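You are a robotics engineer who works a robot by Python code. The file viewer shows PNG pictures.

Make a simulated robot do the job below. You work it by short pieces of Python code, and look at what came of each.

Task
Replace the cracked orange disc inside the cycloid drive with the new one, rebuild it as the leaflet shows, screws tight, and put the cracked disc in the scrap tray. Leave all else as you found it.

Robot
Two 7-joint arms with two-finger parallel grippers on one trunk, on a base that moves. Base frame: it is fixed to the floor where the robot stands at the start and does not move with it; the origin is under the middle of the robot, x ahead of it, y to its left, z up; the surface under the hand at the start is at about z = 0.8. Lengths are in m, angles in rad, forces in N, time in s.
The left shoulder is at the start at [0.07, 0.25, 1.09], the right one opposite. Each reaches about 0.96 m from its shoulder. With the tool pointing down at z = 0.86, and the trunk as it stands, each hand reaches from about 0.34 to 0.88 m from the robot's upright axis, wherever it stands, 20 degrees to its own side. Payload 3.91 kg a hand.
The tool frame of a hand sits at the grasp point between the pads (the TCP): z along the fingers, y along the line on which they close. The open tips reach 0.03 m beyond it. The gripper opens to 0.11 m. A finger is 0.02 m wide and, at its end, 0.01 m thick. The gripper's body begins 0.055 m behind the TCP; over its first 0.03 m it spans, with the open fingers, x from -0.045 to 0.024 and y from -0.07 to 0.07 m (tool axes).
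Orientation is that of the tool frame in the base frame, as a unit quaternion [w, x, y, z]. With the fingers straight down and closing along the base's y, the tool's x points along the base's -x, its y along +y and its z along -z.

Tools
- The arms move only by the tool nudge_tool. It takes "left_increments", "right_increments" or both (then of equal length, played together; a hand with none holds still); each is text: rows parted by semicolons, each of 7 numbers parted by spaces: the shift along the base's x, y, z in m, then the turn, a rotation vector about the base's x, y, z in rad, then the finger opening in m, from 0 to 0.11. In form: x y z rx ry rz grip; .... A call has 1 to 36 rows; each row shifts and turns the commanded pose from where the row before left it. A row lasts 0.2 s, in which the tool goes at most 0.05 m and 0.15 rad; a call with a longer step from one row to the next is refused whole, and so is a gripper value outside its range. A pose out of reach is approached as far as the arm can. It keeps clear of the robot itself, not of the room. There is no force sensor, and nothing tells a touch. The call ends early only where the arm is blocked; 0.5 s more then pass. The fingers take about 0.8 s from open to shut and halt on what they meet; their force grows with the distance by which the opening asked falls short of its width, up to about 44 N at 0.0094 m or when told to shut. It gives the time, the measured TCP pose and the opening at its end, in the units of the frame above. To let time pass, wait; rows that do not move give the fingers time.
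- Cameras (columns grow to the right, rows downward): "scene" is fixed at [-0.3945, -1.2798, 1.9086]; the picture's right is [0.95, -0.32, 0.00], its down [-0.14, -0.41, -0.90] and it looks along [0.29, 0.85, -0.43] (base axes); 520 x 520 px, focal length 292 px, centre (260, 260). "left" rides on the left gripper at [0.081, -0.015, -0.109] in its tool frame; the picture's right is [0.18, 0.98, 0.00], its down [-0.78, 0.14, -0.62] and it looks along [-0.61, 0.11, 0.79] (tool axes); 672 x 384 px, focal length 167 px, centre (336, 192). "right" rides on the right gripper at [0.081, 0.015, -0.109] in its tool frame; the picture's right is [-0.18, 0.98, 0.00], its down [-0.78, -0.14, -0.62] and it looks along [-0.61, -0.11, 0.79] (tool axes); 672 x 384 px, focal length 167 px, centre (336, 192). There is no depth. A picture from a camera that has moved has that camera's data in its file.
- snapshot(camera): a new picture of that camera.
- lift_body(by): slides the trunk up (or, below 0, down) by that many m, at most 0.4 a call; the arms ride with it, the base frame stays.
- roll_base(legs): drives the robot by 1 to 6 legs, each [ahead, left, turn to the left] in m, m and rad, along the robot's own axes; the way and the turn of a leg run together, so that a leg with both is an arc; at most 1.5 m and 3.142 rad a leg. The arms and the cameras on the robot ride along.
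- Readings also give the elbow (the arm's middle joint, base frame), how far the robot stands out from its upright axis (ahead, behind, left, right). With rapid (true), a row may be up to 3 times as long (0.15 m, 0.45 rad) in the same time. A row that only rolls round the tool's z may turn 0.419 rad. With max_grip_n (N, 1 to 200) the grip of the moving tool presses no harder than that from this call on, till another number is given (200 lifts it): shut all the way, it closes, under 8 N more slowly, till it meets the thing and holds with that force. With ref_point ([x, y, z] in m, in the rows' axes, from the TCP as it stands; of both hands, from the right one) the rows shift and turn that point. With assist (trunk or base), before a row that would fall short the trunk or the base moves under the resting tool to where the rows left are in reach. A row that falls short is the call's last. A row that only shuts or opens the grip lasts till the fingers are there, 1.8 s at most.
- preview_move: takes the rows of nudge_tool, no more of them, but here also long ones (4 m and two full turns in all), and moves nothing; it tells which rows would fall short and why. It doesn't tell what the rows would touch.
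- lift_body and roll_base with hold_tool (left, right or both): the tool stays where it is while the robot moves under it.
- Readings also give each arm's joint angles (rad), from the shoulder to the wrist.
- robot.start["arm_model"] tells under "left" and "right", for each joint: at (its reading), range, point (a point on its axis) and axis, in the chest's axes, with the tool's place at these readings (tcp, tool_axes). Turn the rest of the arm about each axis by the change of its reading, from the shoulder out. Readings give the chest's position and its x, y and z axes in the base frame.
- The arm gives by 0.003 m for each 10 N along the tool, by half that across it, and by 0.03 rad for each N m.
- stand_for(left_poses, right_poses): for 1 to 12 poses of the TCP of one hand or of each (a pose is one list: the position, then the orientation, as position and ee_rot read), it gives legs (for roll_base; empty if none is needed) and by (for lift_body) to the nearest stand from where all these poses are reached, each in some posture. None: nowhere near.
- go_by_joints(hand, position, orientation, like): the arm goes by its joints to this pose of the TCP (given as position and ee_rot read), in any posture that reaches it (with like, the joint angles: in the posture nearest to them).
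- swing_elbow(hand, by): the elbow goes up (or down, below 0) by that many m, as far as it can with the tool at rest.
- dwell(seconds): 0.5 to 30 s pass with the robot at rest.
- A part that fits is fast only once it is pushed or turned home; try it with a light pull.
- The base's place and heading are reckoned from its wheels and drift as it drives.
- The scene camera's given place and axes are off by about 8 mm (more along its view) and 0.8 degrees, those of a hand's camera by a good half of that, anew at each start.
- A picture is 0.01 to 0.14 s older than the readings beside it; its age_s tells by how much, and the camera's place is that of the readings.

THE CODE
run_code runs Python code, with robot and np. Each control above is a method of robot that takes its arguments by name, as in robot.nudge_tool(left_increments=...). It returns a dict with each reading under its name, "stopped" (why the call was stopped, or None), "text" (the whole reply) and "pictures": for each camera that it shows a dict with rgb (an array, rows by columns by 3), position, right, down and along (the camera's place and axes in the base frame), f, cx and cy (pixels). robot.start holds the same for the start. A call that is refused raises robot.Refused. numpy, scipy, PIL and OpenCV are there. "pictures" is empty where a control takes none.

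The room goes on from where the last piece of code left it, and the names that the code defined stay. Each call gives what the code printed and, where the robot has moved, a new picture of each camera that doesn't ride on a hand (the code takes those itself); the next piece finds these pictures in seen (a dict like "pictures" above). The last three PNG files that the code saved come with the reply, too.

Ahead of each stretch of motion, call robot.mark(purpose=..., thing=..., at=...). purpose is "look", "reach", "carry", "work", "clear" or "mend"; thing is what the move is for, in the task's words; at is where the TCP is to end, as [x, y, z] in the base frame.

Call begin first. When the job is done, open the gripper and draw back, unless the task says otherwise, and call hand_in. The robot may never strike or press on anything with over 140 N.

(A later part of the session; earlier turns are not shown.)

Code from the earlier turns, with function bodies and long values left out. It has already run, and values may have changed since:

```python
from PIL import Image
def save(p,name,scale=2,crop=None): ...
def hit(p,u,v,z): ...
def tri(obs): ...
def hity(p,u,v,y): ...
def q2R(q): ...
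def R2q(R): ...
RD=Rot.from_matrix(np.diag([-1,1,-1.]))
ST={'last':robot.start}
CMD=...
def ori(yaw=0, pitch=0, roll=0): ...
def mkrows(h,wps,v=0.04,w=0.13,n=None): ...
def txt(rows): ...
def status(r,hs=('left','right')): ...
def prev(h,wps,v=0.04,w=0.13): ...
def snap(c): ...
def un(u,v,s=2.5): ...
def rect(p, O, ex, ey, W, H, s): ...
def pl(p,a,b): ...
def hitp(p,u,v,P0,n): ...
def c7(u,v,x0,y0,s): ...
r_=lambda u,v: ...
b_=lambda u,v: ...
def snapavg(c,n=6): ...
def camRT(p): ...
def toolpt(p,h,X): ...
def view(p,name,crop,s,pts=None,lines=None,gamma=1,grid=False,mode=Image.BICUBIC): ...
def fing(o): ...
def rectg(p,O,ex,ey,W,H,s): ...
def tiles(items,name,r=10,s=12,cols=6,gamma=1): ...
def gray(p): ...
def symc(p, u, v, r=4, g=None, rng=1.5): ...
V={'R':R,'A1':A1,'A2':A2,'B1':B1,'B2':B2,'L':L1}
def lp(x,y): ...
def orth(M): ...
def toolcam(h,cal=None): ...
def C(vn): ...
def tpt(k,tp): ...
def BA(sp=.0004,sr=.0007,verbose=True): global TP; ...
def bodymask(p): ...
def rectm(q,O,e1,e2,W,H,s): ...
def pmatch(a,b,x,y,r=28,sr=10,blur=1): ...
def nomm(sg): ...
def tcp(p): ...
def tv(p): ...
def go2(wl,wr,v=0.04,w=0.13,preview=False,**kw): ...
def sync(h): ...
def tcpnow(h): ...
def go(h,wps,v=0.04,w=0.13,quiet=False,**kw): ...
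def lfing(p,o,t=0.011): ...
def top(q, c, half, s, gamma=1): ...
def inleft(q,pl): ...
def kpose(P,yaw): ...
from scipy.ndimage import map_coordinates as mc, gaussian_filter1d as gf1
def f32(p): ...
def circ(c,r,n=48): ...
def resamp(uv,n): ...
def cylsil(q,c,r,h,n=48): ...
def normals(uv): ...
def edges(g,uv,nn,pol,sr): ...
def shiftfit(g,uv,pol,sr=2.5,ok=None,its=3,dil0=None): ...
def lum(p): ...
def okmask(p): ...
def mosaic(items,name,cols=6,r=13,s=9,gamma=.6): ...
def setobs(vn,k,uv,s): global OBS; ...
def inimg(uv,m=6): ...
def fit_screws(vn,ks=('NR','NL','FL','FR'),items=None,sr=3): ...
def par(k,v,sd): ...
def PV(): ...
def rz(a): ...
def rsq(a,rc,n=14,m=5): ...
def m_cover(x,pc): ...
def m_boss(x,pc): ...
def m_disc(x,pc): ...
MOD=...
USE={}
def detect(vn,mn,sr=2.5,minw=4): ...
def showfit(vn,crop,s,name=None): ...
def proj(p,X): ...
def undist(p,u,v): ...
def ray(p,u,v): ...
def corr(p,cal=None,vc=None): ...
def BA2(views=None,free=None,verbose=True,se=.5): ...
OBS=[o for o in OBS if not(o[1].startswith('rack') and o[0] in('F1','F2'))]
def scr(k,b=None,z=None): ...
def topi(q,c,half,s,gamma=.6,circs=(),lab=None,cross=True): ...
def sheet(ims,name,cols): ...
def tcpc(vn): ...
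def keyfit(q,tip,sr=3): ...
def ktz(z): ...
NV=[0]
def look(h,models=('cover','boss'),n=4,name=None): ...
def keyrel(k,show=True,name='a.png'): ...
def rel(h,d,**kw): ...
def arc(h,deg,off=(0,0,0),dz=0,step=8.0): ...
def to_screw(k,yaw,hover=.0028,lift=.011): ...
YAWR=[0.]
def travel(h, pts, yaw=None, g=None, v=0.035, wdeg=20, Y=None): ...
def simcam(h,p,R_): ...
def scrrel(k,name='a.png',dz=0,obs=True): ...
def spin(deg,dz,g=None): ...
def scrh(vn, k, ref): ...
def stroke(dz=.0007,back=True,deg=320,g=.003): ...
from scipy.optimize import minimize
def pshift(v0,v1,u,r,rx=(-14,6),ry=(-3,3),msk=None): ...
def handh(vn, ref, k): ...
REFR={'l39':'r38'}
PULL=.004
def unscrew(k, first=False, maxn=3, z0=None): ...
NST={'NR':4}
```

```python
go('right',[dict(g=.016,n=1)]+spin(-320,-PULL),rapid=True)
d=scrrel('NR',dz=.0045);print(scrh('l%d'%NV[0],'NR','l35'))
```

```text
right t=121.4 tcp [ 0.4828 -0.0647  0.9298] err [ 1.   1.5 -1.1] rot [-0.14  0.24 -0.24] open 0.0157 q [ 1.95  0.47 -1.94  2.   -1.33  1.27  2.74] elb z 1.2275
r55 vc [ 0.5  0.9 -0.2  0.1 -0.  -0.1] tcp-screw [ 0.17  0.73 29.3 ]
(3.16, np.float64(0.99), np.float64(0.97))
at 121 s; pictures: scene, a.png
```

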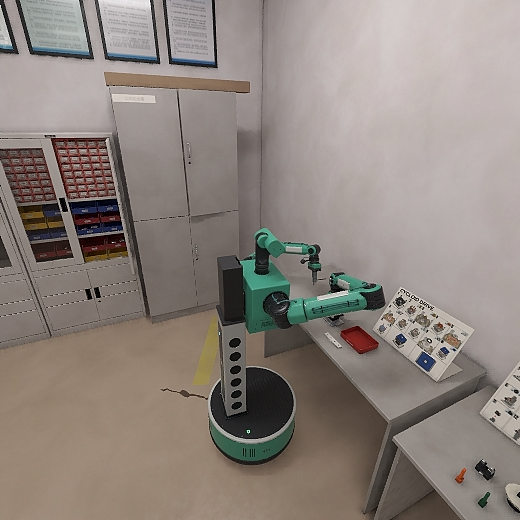

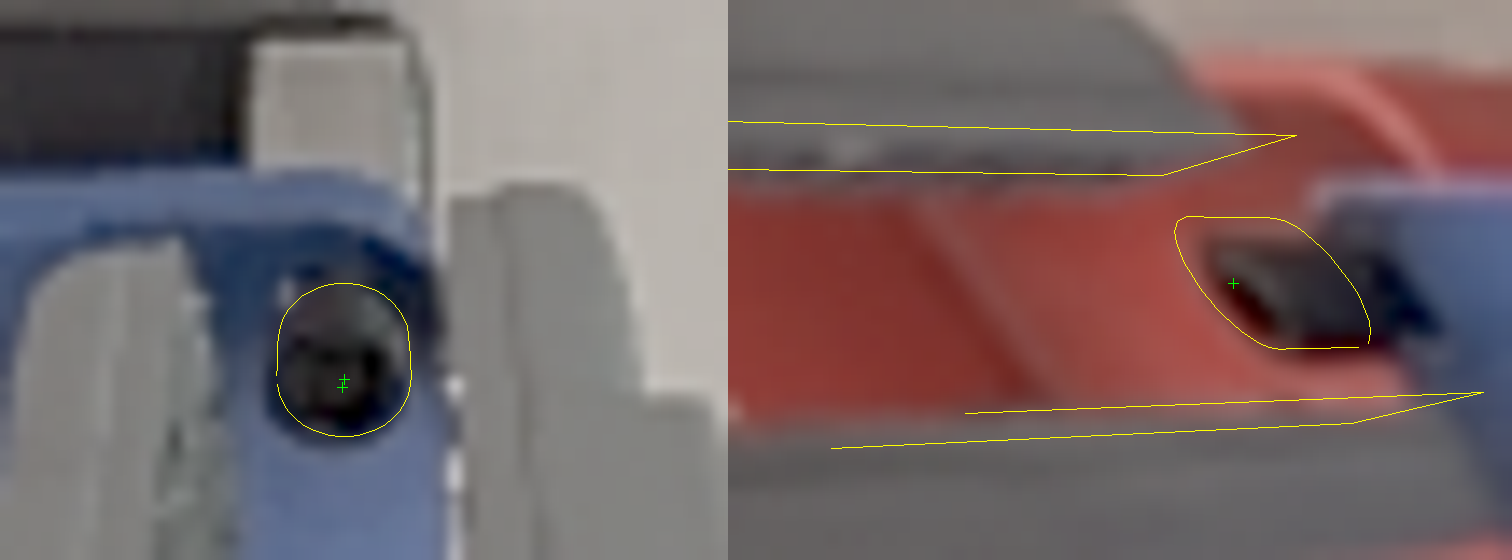

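```python
robot.mark(purpose='carry',thing='cover screw',at=[0.41,-0.145,0.84])
go('right',[rel('right',[0.5,-0.2,-0.8],n=1),dict(g=.002,n=1),dict(n=1)])
SREC={'NR':CMD['right']['p'].copy()}
d0=scrrel('NR',dz=.0034,name='b.png')
go('right',[rel('right',[0,0,4],n=2)])
d=scrrel('NR',dz=.0074,name=None)
if d[2]-d0[2]>.0025:
    go('right',[rel('right',[0,0,12],n=2)])
    d=scrrel('NR',dz=.0194)
    view(V['l%d'%NV[0]],'c.png',(50,45,130,105),12,gamma=.6)
```

```text
right t=122.2 tcp [ 0.4845 -0.0665  0.9296] err [ 2.2 -0.1 -0.5] rot [-0.08  0.37 -0.14] open 0.0086 q [ 1.95  0.47 -1.94  2.   -1.33  1.27  2.74] elb z 1.2247
r57 vc [-0.7  1.3 -0.2  0.2  0.2  0. ] tcp-screw [ 0.7  -0.62 29.12]
right t=122.9 tcp [ 0.4851 -0.0663  0.9328] err [ 2.8  0.1 -1.3] rot [-0.14  0.29 -0.17] open 0.0086 q [ 1.95  0.48 -1.94  2.   -1.33  1.27  2.74] elb z 1.2303
r59 vc [-0.8  1.3  0.3  0.2  0.1  0.1] tcp-screw [ 1.19 -0.44 32.88]
right t=123.6 tcp [ 0.4858 -0.0646  0.9456] err [ 3.5  1.8 -0.6] rot [-0.04  0.3  -0.22] open 0.0086 q [ 1.98  0.48 -1.91  1.99 -1.28  1.31  2.72] elb z 1.2295
r61 vc [-1.1  0.4 -0.3  0.   0.2  0.1] tcp-screw [ 1.51  0.34 44.95]
at 124 s; pictures: scene, b.png, a.png, c.png
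```

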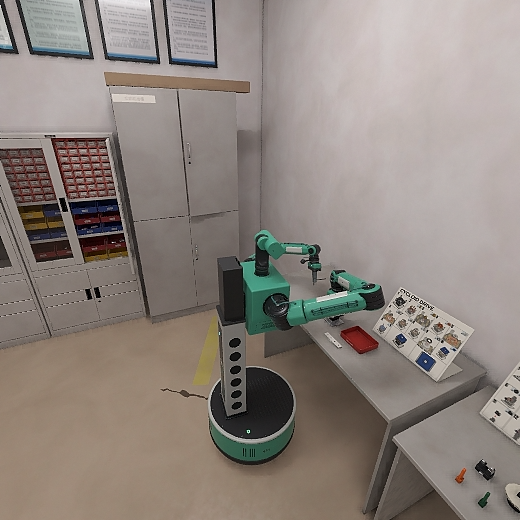

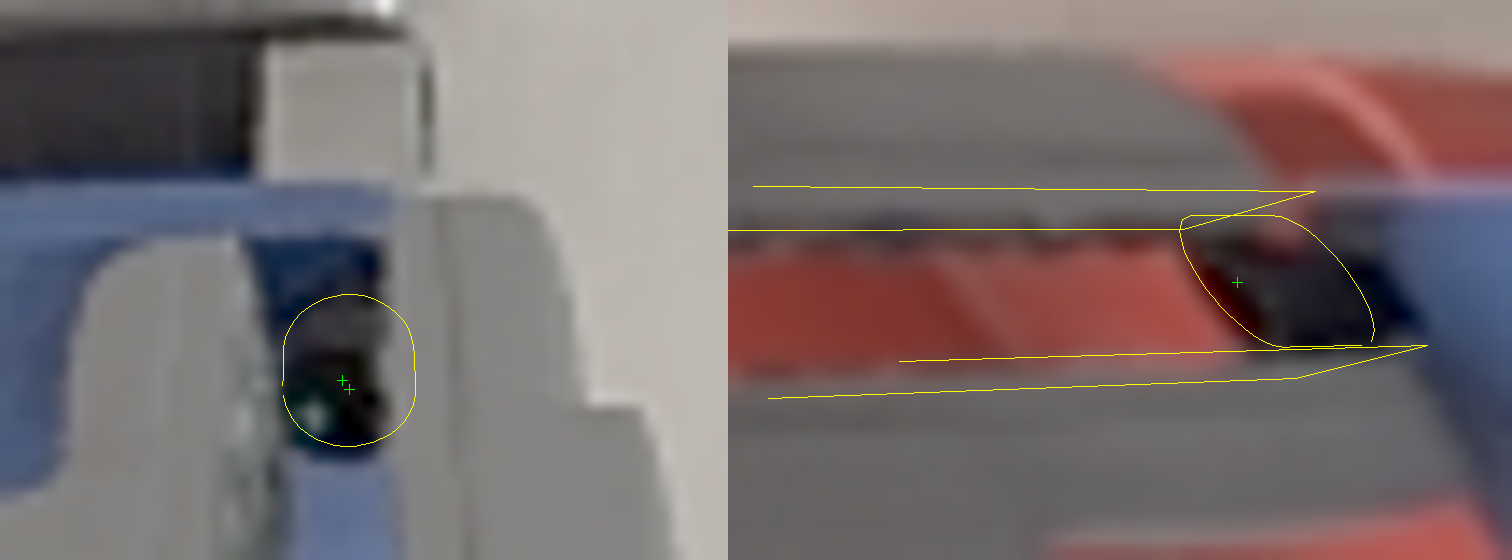

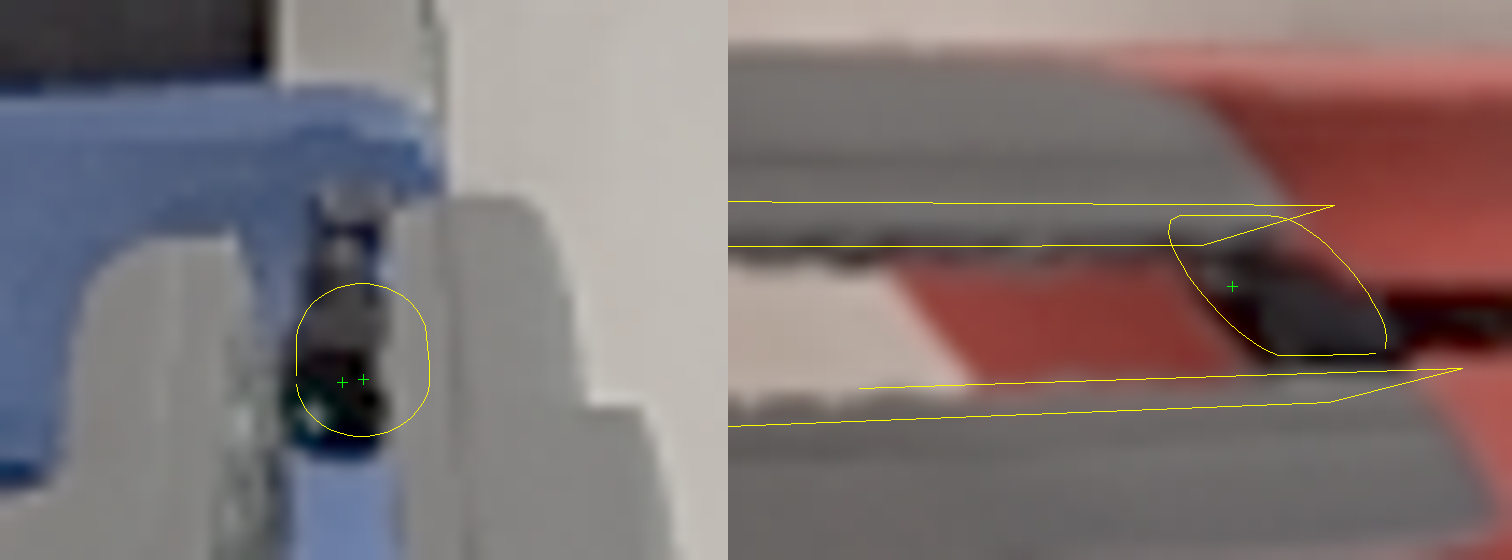

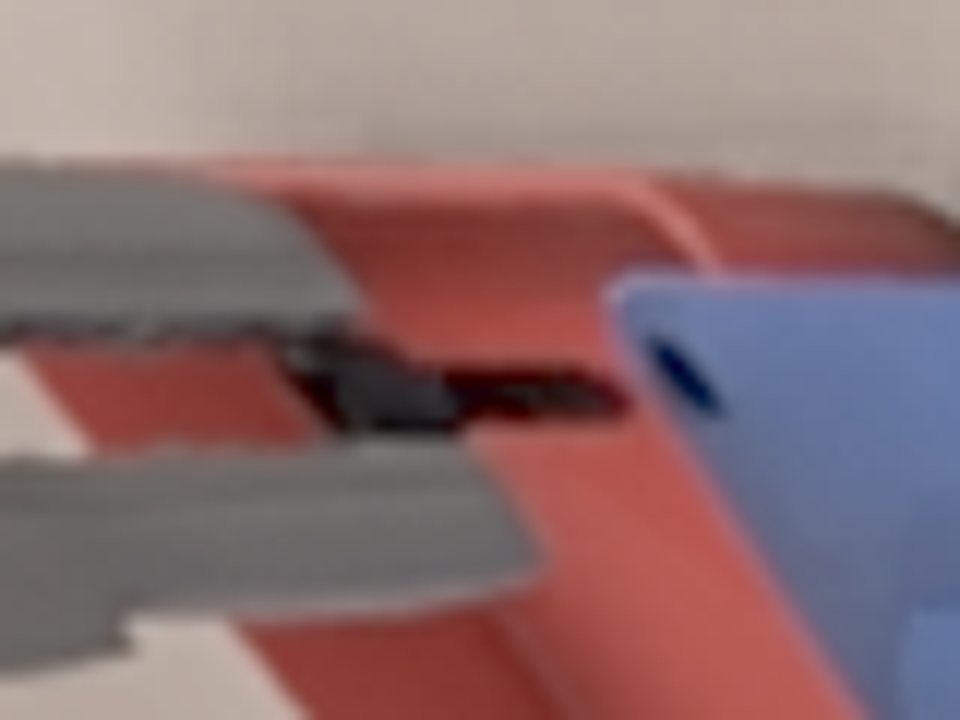

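```python
par('rack',[.4145,-.1935,np.radians(5.8),.808,.0325,.0035,.0625,.014],[.005,.005,.1,.003,.002,.001,.005,.004])
def rk(i,x=None):
    x=x or PV();r=x['rack'];return np.array([r[0],r[1],r[3]])+rz(r[2])@[0,(i-2.5)*r[4],0]
def m_rackh(x,pc):
    u=circ([0,0,0],1,12);p=np.vstack([rk(i,x)+u*x['rack'][5] for i in(1,2,3,4)]);return p,-np.vstack([u]*4),np.repeat([i not in FULL for i in(1,2,3,4)],12)
def m_racko(x,pc):
    r=x['rack'];s=np.linspace(-.9,.9,14);t=np.linspace(-.7,.7,5);a,b=r[6],r[7];M=rz(r[2])
    p=np.vstack([np.c_[0*s+sg*b,s*a,0*s] for sg in(1,-1)]+[np.c_[t*b,0*t+sg*a,0*t] for sg in(1,-1)])
    nn=np.vstack([np.tile([sg,0,0],(14,1)) for sg in(1,-1)]+[np.tile([0,sg,0],(5,1)) for sg in(1,-1)])
    return p@M.T+[r[0],r[1],r[3]],nn@M.T,np.ones(len(p),bool)
FULL=set()
MOD['rackh']=(m_rackh,lambda a:a.mean(2),-1,None);MOD['racko']=(m_racko,lambda a:a.mean(2),-1,None)
SLEN=.017
tgt=rk(4)+[0,0,.0255+SLEN+.006]
go('right',travel('right',[CMD['right']['p']+[-.01,-.015,.005],tgt+[.004,.01,.075],tgt+[0,0,.02]],yaw=-260,v=.03)+[dict(p=tgt-[.002,.001,-.0005],n=2)])
a=look('right',models=())
for vn in('R','B1','W1','W2','r32',a):
    if vn not in V: continue
    USE[vn]=USE[vn]+['rackh','racko']
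OBS=[o for o in OBS if not o[1].startswith('rack')]
for sr in(4,2.5,1.5):
    vs=[v for v in USE if 'rackh' in USE[v]]
    for vn in vs:
        for mn in('rackh','racko'): detect(vn,mn,sr)
    BA2(views=vs,free=['rack'],verbose=2 if sr==1.5 else False)
showfit(a,(280,0,400,200),6,'a.png')
```

```text
right t=125.6 tcp [ 0.4079 -0.1459  0.8556] err [ 0.3  0.1 -1.4] rot [-0.02  0.1   0.04] open 0.0086 q [ 1.9   0.69 -2.07  2.3  -1.57  1.19  2.94] elb z 1.1845
cost 188.7099316895082 877
vB1 [ 0.02 -0.22 -0.73 -0.26  0.41 -0.62] 
vR [ 0.49  0.22 -1.11  0.09 -0.01 -0.1 ] 
vW1 [ 0.04  0.22  1.01  0.18 -0.14  0.1 ] 
vW2 [ 0.4  -0.21  0.34  0.03 -0.28  0.11] 
vr32 [-0.26  0.24 -0.24 -0.18  0.08  0.25] 
rack [ 414.61 -192.55  101.44  809.43   32.14    3.64   64.     12.95] [0.1  0.12 1.15 0.33 0.07 0.04 0.15 0.05]
vr63 [ 0.61 -0.41 -1.17 -0.11 -0.08  0.07] 
{'R:cover': (52, 0.46), 'R:boss': (16, 0.48), 'R:disc': (96, 0.35), 'B1:cover': (59, 0.31), 'W1:cover': (69, 0.44), 'W1:boss': (17, 0.24), 'W2:cover': (70, 0.71), 'W2:boss': (17, 0.64), 'r32:cover': (47, 0.71), 'R:rackh': (48, 0.22), 'R:racko': (38, 0.38), 'B1:rackh': (35, 0.39), 'B1:racko': (24, 1.1), 'W1:rackh': (42, 0.38), 'W1:racko': (27, 0.37), 'W2:rackh': (40, 0.24), 'W2:racko': (27, 0.37), 'r32:rackh': (24, 0.4), 'r32:racko': (19, 0.38), 'r63:rackh': (41, 0.63), 'r63:racko': (25, 0.4)}
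at 126 s; pictures: scene, a.png
```

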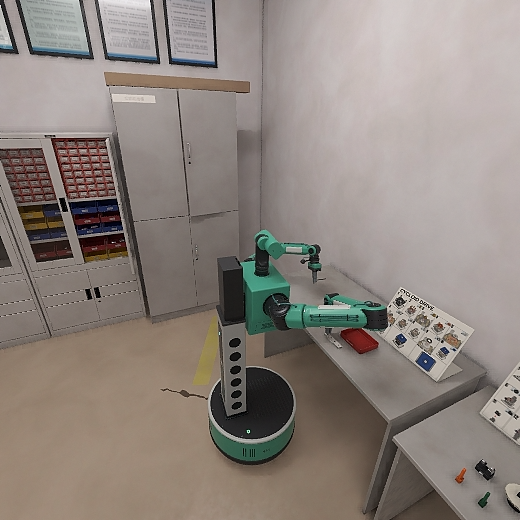

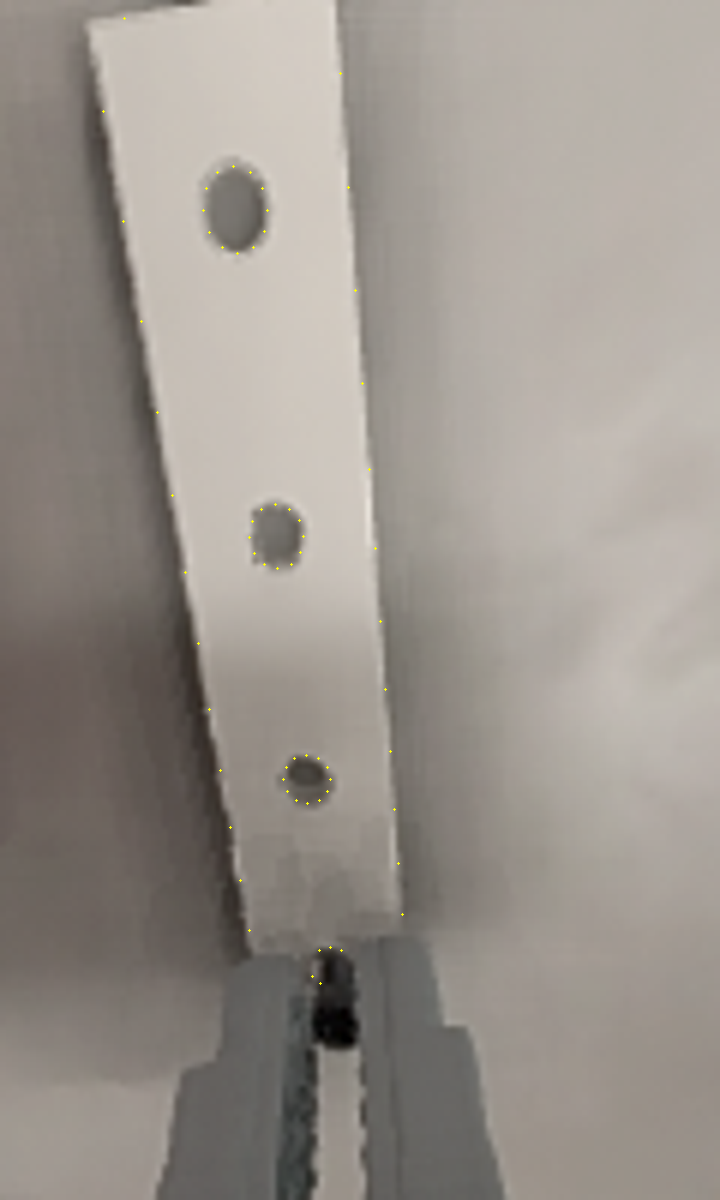

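```python
def heldview(vn,sx,tgt,rad,name='a.png',ztop=.0255,ret=False):
    q=C(vn);t,Rt=tcpc(vn);hd=t+Rt.apply([sx,0,ztop]);tip=t+Rt.apply([sx,0,ztop+SLEN])
    print('tip-target',np.round((tip-tgt)*1e3,2))
    a_=view(q,None,(320,150,350,180),24,gamma=.45,pts=[proj(q,hd),proj(q,tip),proj(q,tgt)],lines=[cylsil(q,hd,.00425,.005),cylsil(q,hd-[0,0,.005],.0025,.012),proj(q,circ(tgt,rad))])
    b_=view(q,None,(320,150,350,180),24,gamma=.45)
    Image.fromarray(np.hstack([a_,b_])).save(name);return tip-tgt
heldview(a,-.001,rk(4),.0035)
```

```text
tip-target [-1.51 -0.72  2.46]
at 126 s; pictures: a.png
```

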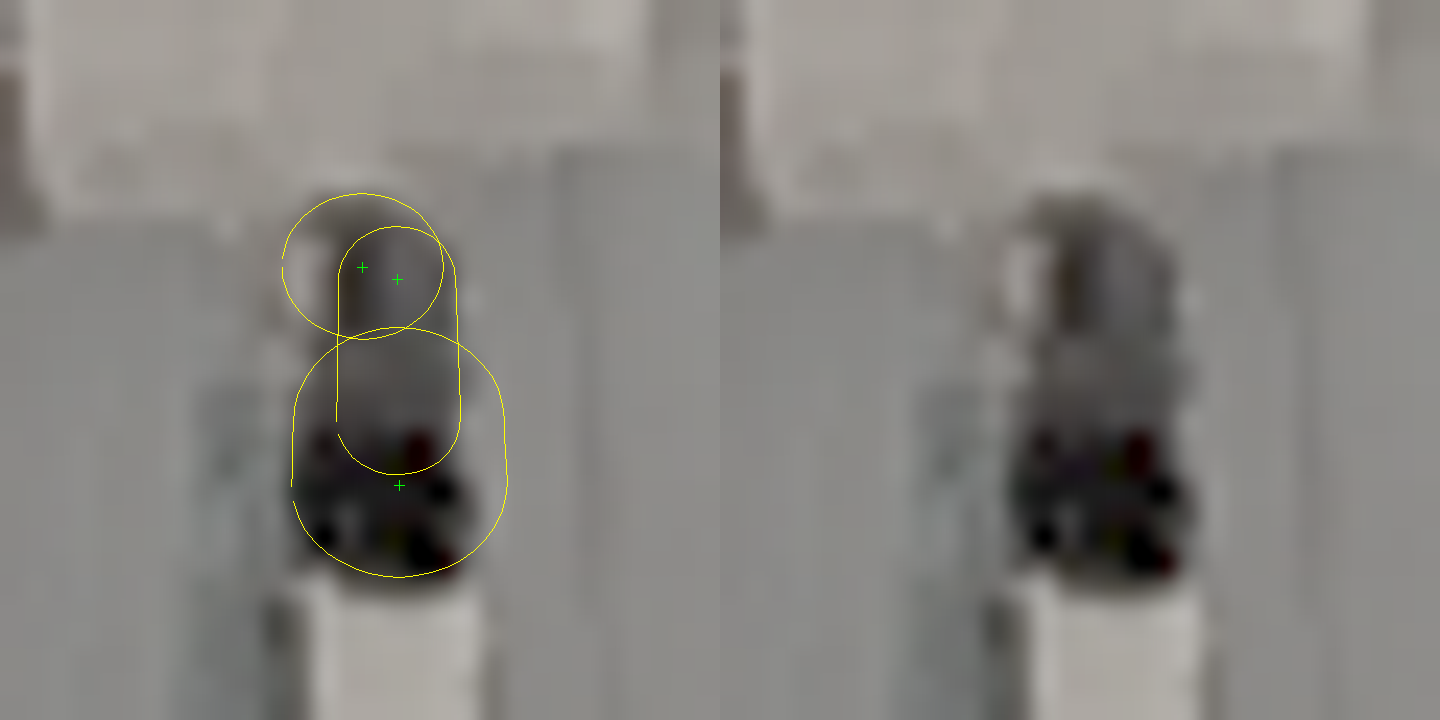

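```python
go('right',[rel('right',[1.4,0.4,-1],n=1),rel('right',[1.4,0.4,-11],n=3)])
FULL.add(4)
a=look('right',models=('rackh','racko'));heldview(a,-.0013,rk(4),.0035)
```

```text
right t=126.7 tcp [ 0.4093 -0.1443  0.8489] err [0.4 1.3 2.9] rot [-0.13  0.1   0.13] open 0.0086 q [ 1.89  0.68 -2.09  2.29 -1.59  1.18  2.95] elb z 1.1852
tip-target [-0.11  0.54 -3.81]
at 127 s; pictures: scene, a.png
```

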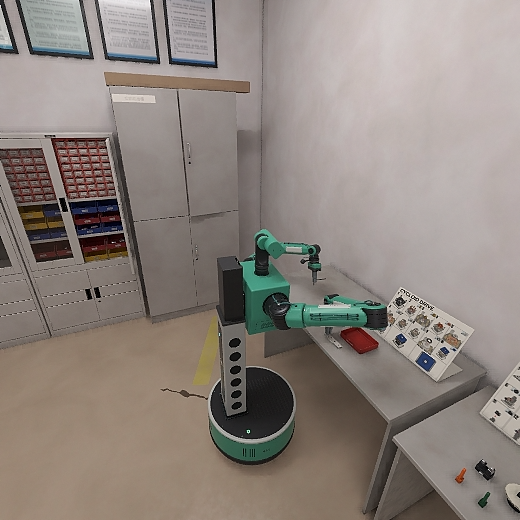

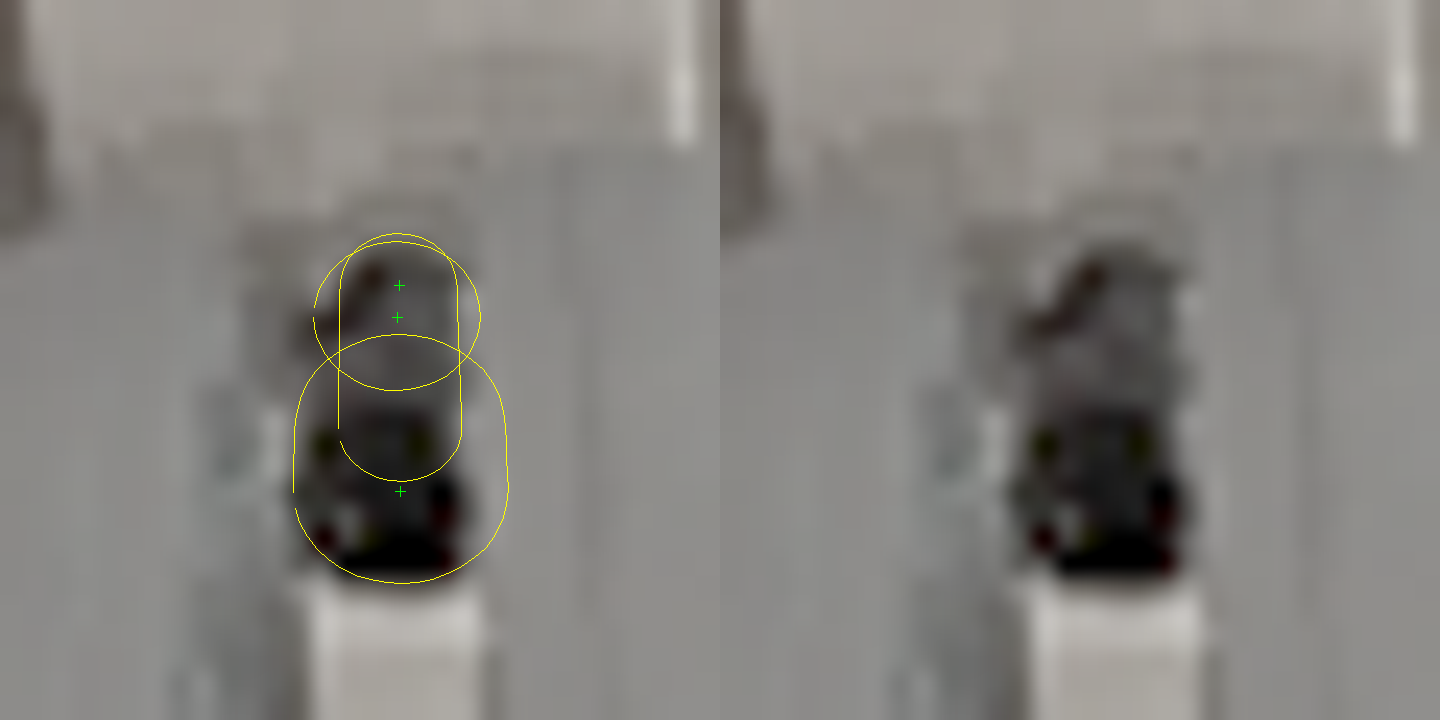

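```python
t,Rt=tcpc('r61');q=C('l62');hd=t+Rt.apply([-.0013,0,.0255])
a_=view(q,None,(60,60,120,95),14,gamma=.6,lines=[cylsil(q,hd,.00425,.005),cylsil(q,hd-[0,0,.005],.0025,.012),proj(q,circ(scr('NR')-[0,0,.0053],.00275))])
b=look('left',models=());q=C(b);r=PV()['rack']
cs=np.array([np.array([r[0],r[1],r[3]])+rz(r[2])@[sx*r[7],sy*r[6],0] for sx,sy in((1,-1),(1,1),(-1,1),(-1,-1),(1,-1))])
lo=cs.copy();lo[:,2]=.8
b_=view(q,None,(30,0,150,40),7,gamma=.8,lines=[proj(q,cs),proj(q,lo)])
q=C('B1');c_=view(q,None,(130,0,250,65),7,gamma=.8,lines=[proj(q,cs),proj(q,lo)])
q=C('l31' if 'l31' in V else 'l33');d_=view(q,None,(105,165,165,215),14,gamma=.8,lines=[proj(q,cs),proj(q,lo)])
sheet([np.array(x) for x in(a_,b_,c_,d_)],'a.png',2)
```

```text
at 127 s; pictures: a.png
```

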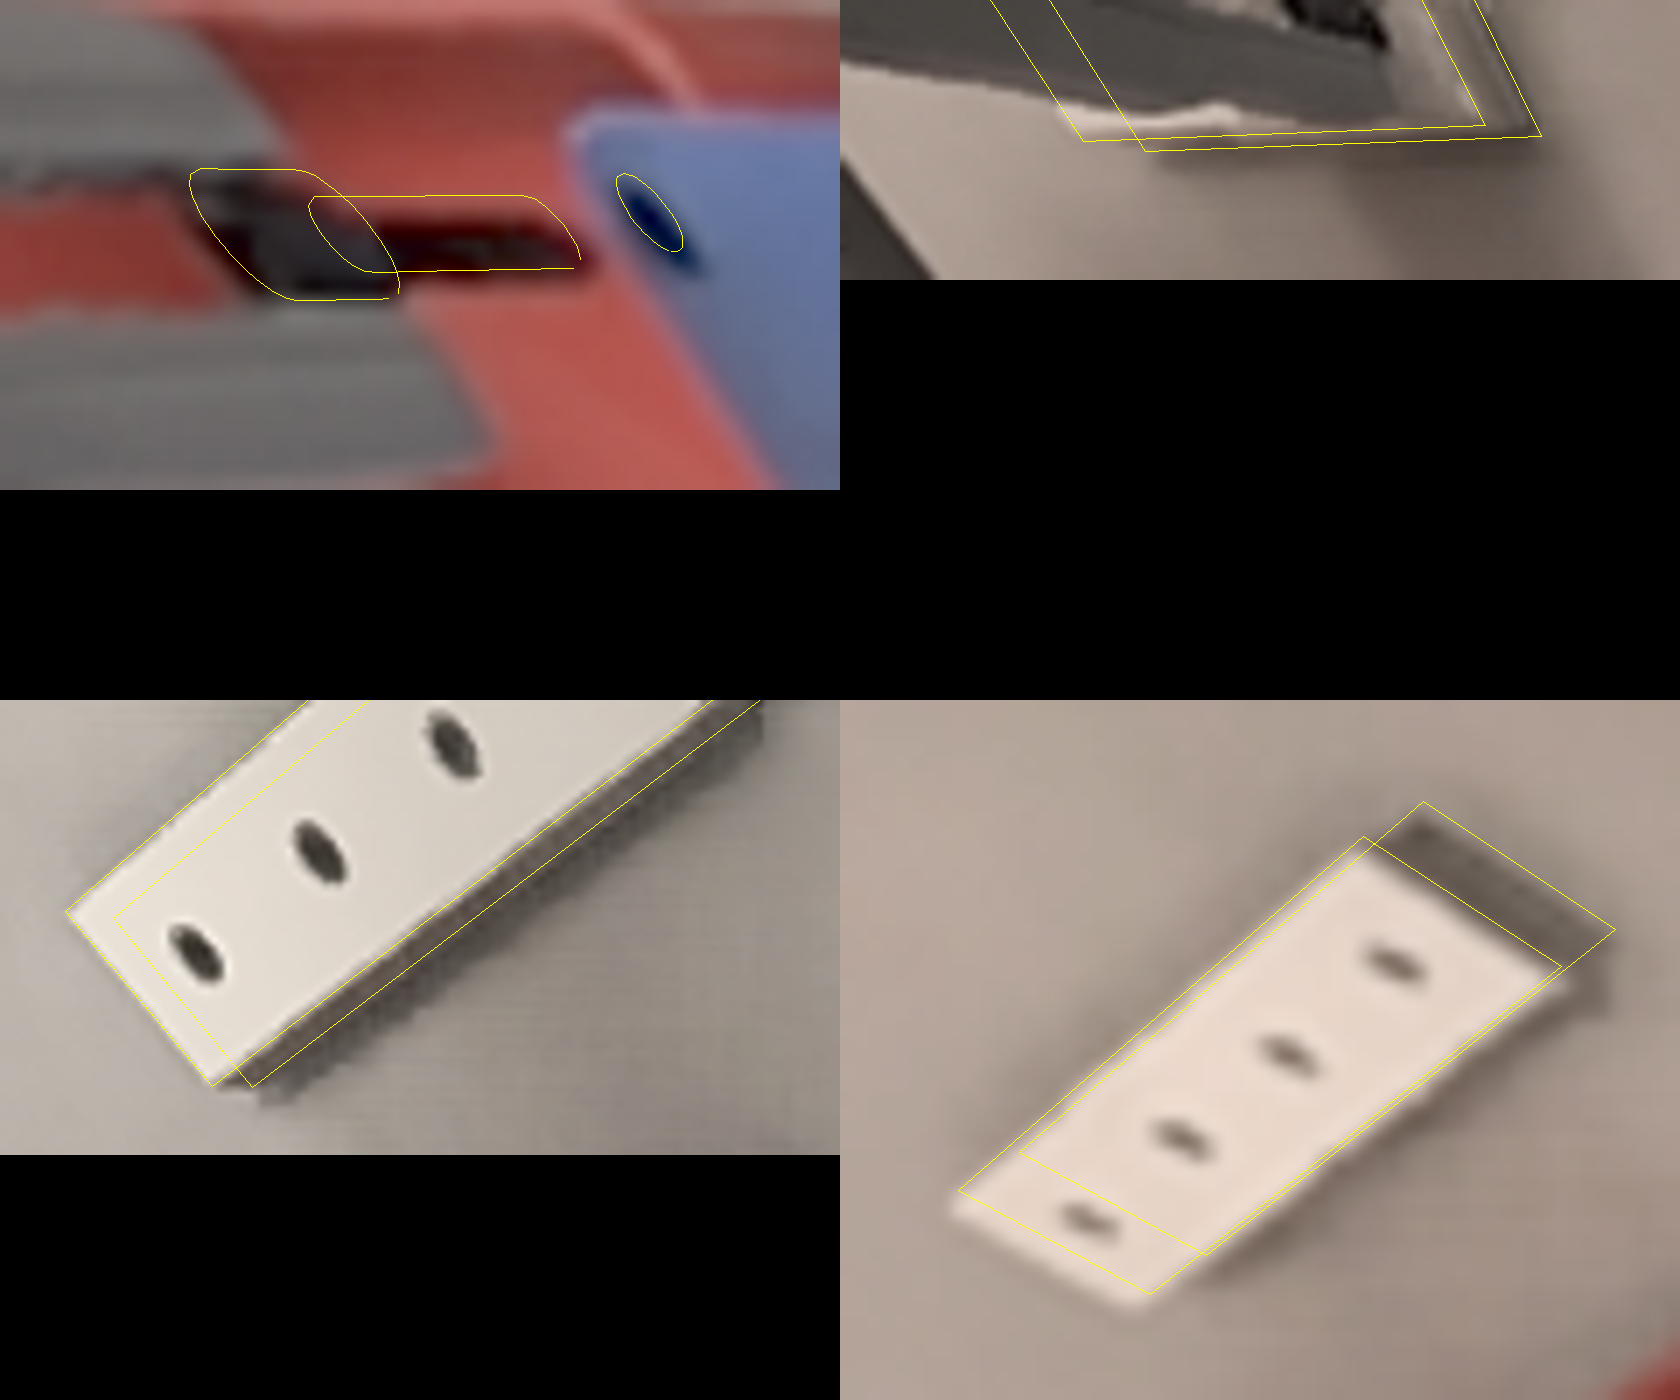

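```python
robot.mark(purpose='clear',thing='cover screw',at=list(CMD['right']['p']+[0,0,.02]))
go('right',[rel('right',[0,0,3.5],n=1),dict(g=.018,n=1),dict(n=1)])
a=look('right',models=('rackh','racko'));b=look('left',models=())
q=C(a);hd=rk(4)+[0,0,.017-.008]
a_=view(q,None,(315,145,355,185),16,gamma=.6,lines=[cylsil(q,hd,.00425,.005),proj(q,circ(rk(4),.0035))])
b_=view(C(b),None,(80,0,140,30),12,gamma=.6);c_=view(C('l%d'%(NV[0]-2)),None,(80,0,140,30),12,gamma=.6)
Image.fromarray(np.hstack([np.pad(a_,((0,80),(0,0),(0,0))),np.vstack([b_,c_])])).save('a.png')
```

```text
right t=127.5 tcp [ 0.4105 -0.1444  0.8474] err [ 1.5  1.2 -2.1] rot [-0.16  0.26  0.15] open 0.0184 q [ 1.88  0.68 -2.09  2.29 -1.59  1.18  2.94] elb z 1.1844
at 128 s; pictures: scene, a.png
```

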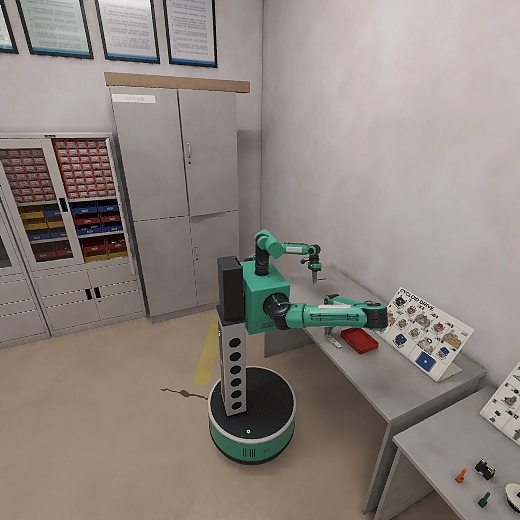

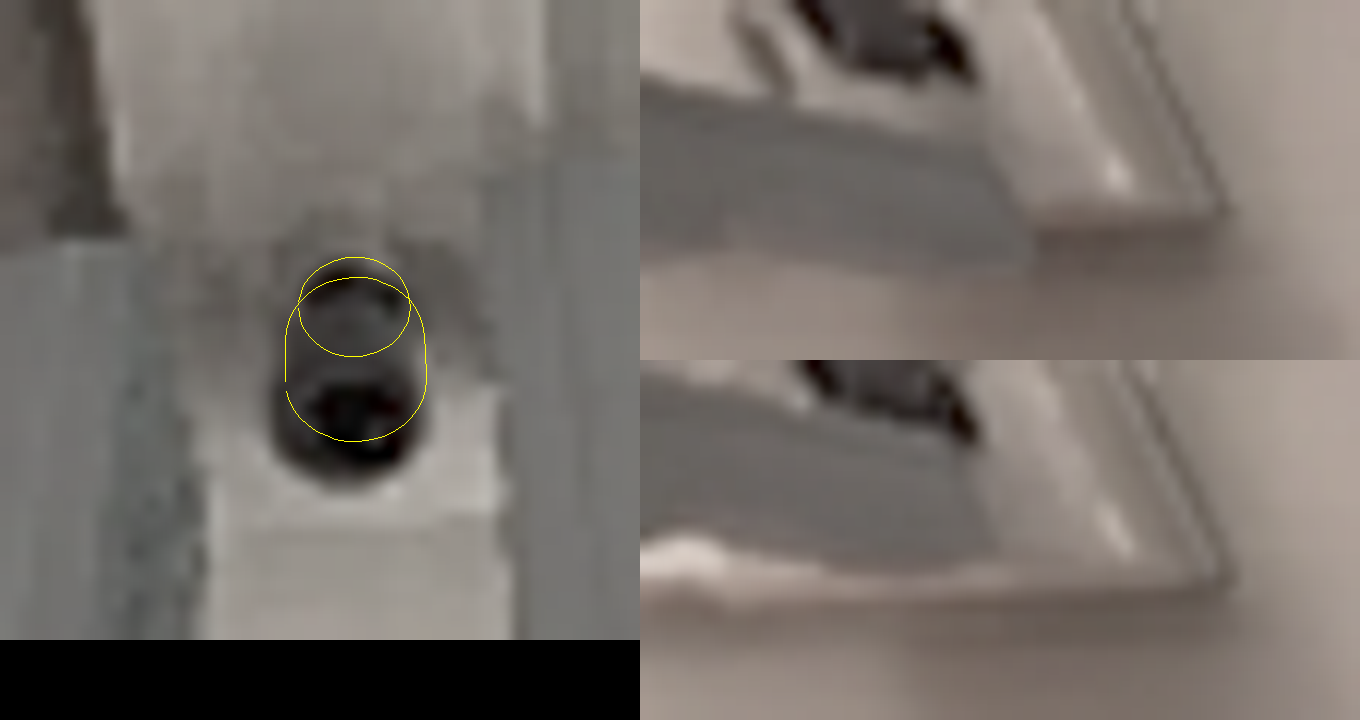

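```python
RREC={4:CMD['right']['p'].copy()};print(RREC,SREC,SREC['NR']-scr('NR'))
ROFF=np.array([-.0013,-.0016,.0005])
def goto_screw(k,h0=.0003):
    tgt=scr(k)+[0,0,.0255+h0]+ROFF;p0=CMD['right']['p']
    robot.mark(purpose='reach',thing='cover screw',at=list(tgt))
    mid=np.r_[p0[:2]*.7+tgt[:2]*.3,.945];over=np.r_[tgt[:2],.952]
    if k in('FL','NL'): mid[2]=.952
    go('right',travel('right',[p0+[0,0,.02],mid,over],yaw=-255,g=.018,v=.035)+[dict(p=tgt+[0,0,.0055],n=2)],rapid=True)
    return scrrel(k,dz=h0)
d=goto_screw('FR')
```

```text
{4: array([ 0.409 , -0.1456,  0.8495])} {'NR': array([ 0.4823, -0.0664,  0.9301])} [-0.0008 -0.0019  0.0298]
right t=129.9 tcp [ 0.5612 -0.059   0.9322] err [ 2.  -0.6  0.1] rot [-0.04  0.19 -0.03] open 0.0184 q [ 1.92  0.42 -1.93  1.75 -1.29  1.32  2.56] elb z 1.2111
r68 vc [-0.2  1.3 -1.1  0.1 -0.1 -0.1] tcp-screw [ 0.5  -0.96 30.76]
at 130 s; pictures: scene, a.png
```

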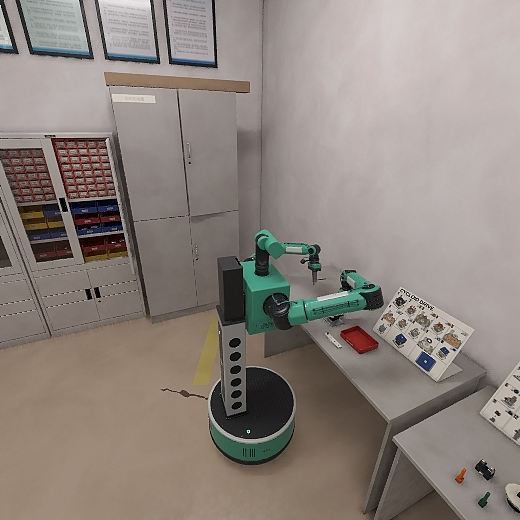

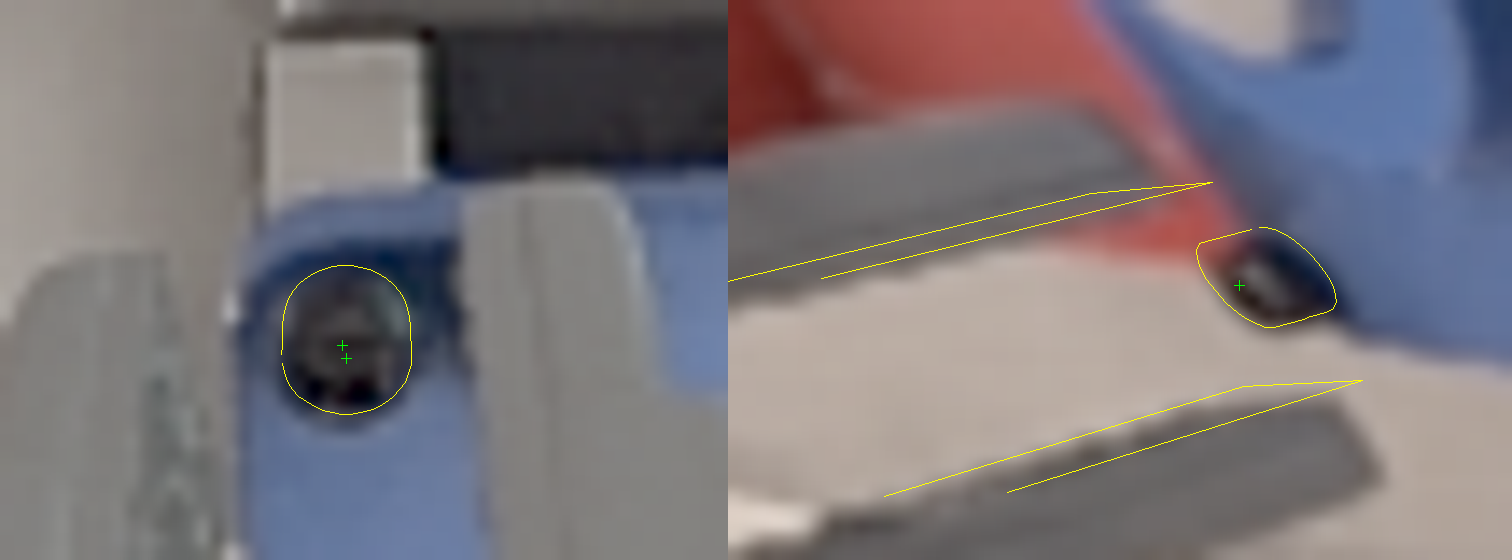

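```python
def spin_out(k,c0,n=5,deg=325,last=325):
    robot.mark(purpose='work',thing='cover screw (unscrew)',at=list(scr(k)+[0,0,.029]))
    c=np.array(c0)/1000.
    for i in range(n):
        dg=deg if i<n-1 else last
        p0=CMD['right']['p']+c;y0=YAWR[0];dz=.0008*dg/360*(1 if i<4 else .3)
        wp=[dict(p=p0,n=2)] if i==0 else []
        wp+=[dict(p=p0,g=.003,n=1),dict(n=1)]
        m=int(np.ceil(dg/23.5));wp+=[dict(p=p0+[0,0,dz*j/m],R=ori(y0+dg*j/m),n=1) for j in range(1,m+1)]
        if i<n-1: wp+=[dict(g=.016,n=1)]+[dict(R=ori(y0+dg-dg*j/m),n=1) for j in range(1,m+1)]
        else: YAWR[0]=y0+dg
        go('right',wp,rapid=True,quiet=True)
        a=look('right',n=2);t,Rt=tcpc(a);e=t-scr(k);ly=Rt.apply([0,1,0]);c=-(e@ly)*ly*.5;c[2]=0
        print(i,'t',ST['move']['t'],np.round(e*1e3,1),ST['move']['right_opening'])
    SREC[k]=CMD['right']['p'].copy()
    go('right',[rel('right',[0,0,4],n=2),dict(n=1)],quiet=True)
    d=scrrel(k,dz=.0075);print('lift',(d-e)*1e3)
    return (d-e)[2]>.0027
print(spin_out('FR',[0,1.5,-5.2]))
```

```text
0 t 134.7 [ 0.8  0.4 27.4] 0.0076
1 t 135.3 [ 0.7  0.5 27.3] 0.0076
2 t 136.0 [ 0.6  0.5 27.3] 0.0076
3 t 136.7 [ 0.6  0.5 27.4] 0.0076
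4 t 137.4 [ 0.6  0.6 27.2] 0.0076
r75 vc [ 1.3 -0.1 -1.3 -0.2 -0.2 -0.3] tcp-screw [ 0.63  0.74 27.03]
lift [-0.0012  0.1562 -0.2018]
False
at 138 s; pictures: scene, a.png
```

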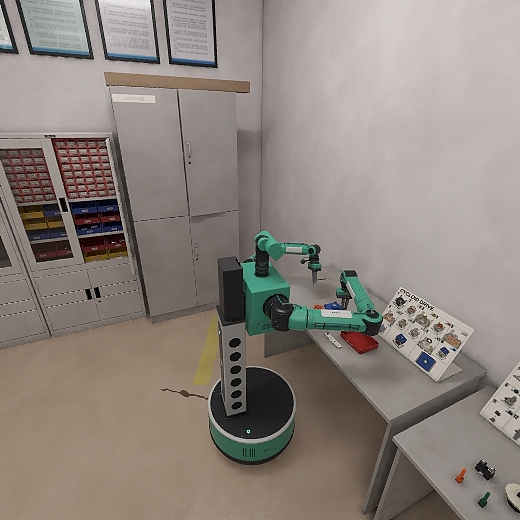

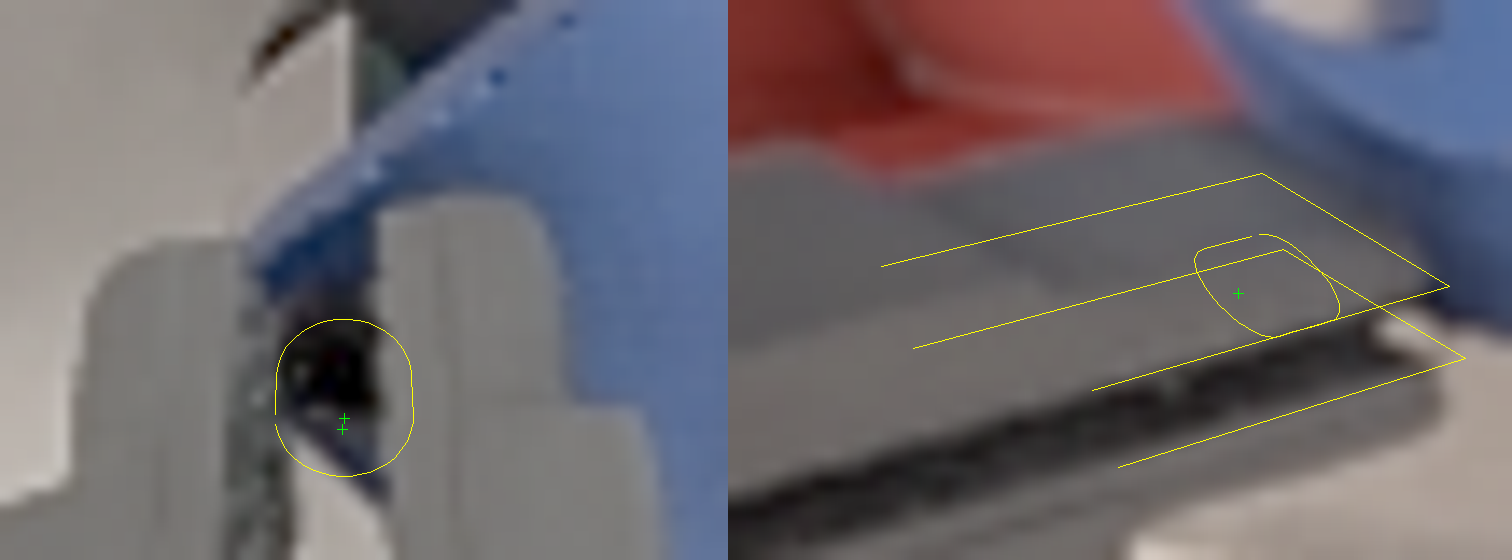

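```python
print(ST['move']['text']);print(ST['move'].keys())
for v in('r70','r71','r72','r73','r74'):
    print(v,{k:x for k,x in V[v]['read'].items() if k in('right_joint angles','stopped','right_position') or k not in robot.start}, (tcp(V[v])[1]*RD.inv()).as_rotvec(degrees=True))
t,Rt=tcpnow('right');print(t,(Rt*RD.inv()).as_rotvec(degrees=True),CMD['right']['p'],YAWR)
```

```text
t: 138.1
left_position: [0.5179, 0.2441, 0.9585]
left_ee_rot: [-0.003, 0.027, 0.991, -0.132]
left_opening: 0.0043
left_joint angles: [1.456, 1.018, -1.265, 1.997, 1.756, -1.571, 0.934]
left_elbow: [0.2964, 0.5819, 1.0634]
right_position: [0.5605, -0.0569, 0.9282]
right_ee_rot: [-0.002, -0.548, 0.836, 0.0]
right_opening: 0.0076
right_joint angles: [1.553, 0.452, -1.459, 1.754, -1.567, 1.677, -3.002]
right_elbow: [0.4381, -0.4089, 1.0799]
right joints allow a turn about the tool's z of: [5.934, 0.0]
trunk travel left (down, up): [-0.52, 0.42]
robot x, y, heading: [0.0003, 0.0016, -0.001]
stands out: [0.621, 0.29, 0.66, 0.475]
chest position: [0.0051, 0.0015, 1.0857]
chest axes: [[1.0, 0.0001, -0.0041], [-0.0001, 1.0, -0.0008], [0.0041, 0.0008, 1.0]]
dict_keys(['stopped', 'text', 't', 'left_position', 'left_ee_rot', 'left_opening', 'left_joint angles', 'left_elbow', 'right_position', 'right_ee_rot', 'right_opening', 'right_joint angles', 'right_elbow', "right joints allow a turn about the tool's z of", 'trunk travel left (down, up)', 'robot x, y, heading', 'stands out', 'chest position', 'chest axes', 'pictures'])
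r70 {'stopped': None, 'right_position': [0.5606, -0.0571, 0.9282], 'right_joint angles': [1.552, 0.456, -1.457, 1.752, -1.567, 1.674, -3.005], 'right hand out of reach, approached as far as the arm can': 'row 18 (row 18: joint 7 at its end (1 is at the shoulder); short by 0.001 m and 0.07 rad)', "right joints allow a turn about the tool's z of": [5.934, 0.0]} [ 0.2282  0.1495 66.6328]
r71 {'stopped': None, 'right_position': [0.5605, -0.0571, 0.9282], 'right_joint angles': [1.553, 0.454, -1.459, 1.754, -1.571, 1.674, -3.004], 'right hand out of reach, approached as far as the arm can': 'row 3 (row 3: joint 7 at its end (1 is at the shoulder); short by 0.0 m and 0.401 rad)', "right joints allow a turn about the tool's z of": [5.934, 0.0]} [-0.0627  0.0665 66.5246]
r72 {'stopped': None, 'right_position': [0.5604, -0.057, 0.9282], 'right_joint angles': [1.553, 0.454, -1.459, 1.754, -1.571, 1.674, -3.004], 'right hand out of reach, approached as far as the arm can': 'row 3 (row 3: joint 7 at its end (1 is at the shoulder); short by 0.0 m and 0.401 rad)', "right joints allow a turn about the tool's z of": [5.934, 0.0]} [-0.0541  0.0799 66.5222]
r73 {'stopped': None, 'right_position': [0.5604, -0.057, 0.9282], 'right_joint angles': [1.553, 0.454, -1.459, 1.754, -1.571, 1.674, -3.004], 'right hand out of reach, approached as far as the arm can': 'row 3 (row 3: joint 7 at its end (1 is at the shoulder); short by 0.0 m and 0.401 rad)', "right joints allow a turn about the tool's z of": [5.934, 0.0]} [-0.0541  0.0799 66.5222]
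r74 {'stopped': None, 'right_position': [0.5605, -0.057, 0.9282], 'right_joint angles': [1.553, 0.452, -1.459, 1.752, -1.571, 1.676, -3.004], 'right hand out of reach, approached as far as the arm can': 'row 3 (row 3: joint 7 at its end (1 is at the shoulder); short by 0.0 m and 0.401 rad)', "right joints allow a turn about the tool's z of": [5.934, 0.0]} [-0.0936  0.1563 66.5047]
[ 0.5598 -0.0559  0.9287] [-0.0893  0.3009 66.5713] [ 0.5585 -0.0565  0.934 ] [70]
at 138 s; pictures: none, as the robot has not moved
```

```python
def go(h,wps,v=0.04,w=0.13,quiet=False,**kw):
    rows,end=mkrows(h,wps,v,w);bad=None
    for i in range(0,len(rows),36):
        r=robot.nudge_tool(**{h+'_increments':txt(rows[i:i+36])},**kw);ST['move']=r
        bad=r.get('stopped') or next((k+': '+str(x) for k,x in r.items() if 'reach' in k or 'short' in k),None)
        if bad: break
    CMD[h]=end
    t,Rt=tcpnow(h);ST[h]=(t,Rt)
    if not quiet or bad:
        print(h,'t=%.1f'%r['t'],'tcp',t,'err',np.round((t-end['p'])*1e3,1),'rot',np.round((Rt*end['R'].inv()).as_rotvec(degrees=True),2),'open',r[h+'_opening'],'q',np.round(r[h+'_joint angles'],2),'elb z',r[h+'_elbow'][2])
    if bad:
        print('STOPPED',bad);CMD[h]['p'],CMD[h]['R']=t,Rt
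        raise RuntimeError('stopped')
    return r
robot.mark(purpose='work',thing='cover screw (unscrew)',at=list(scr('FR')+[0,0,.027]))
YAWR[0]=66.55;CMD['right']['R']=ori(66.55)
p0=CMD['right']['p']
go('right',[dict(p=p0-[0,0,.004],n=1),dict(g=.016,n=1)]+[dict(R=ori(66.55-334.55*j/15),n=1) for j in range(1,16)],rapid=True);YAWR[0]=-268
d=scrrel('FR',dz=.001)
```

```text
right t=142.6 tcp [ 0.5611 -0.057   0.9271] err [ 2.6 -0.5 -2.9] rot [-0.18  0.18 -0.22] open 0.016 q [ 1.55  0.45 -1.45  1.75 -1.57  1.69  2.84] elb z 1.0779
r77 vc [-0.1  1.3 -0.6  0.1 -0.  -0.2] tcp-screw [ 0.48  1.02 26.2 ]
at 143 s; pictures: scene, a.png
```

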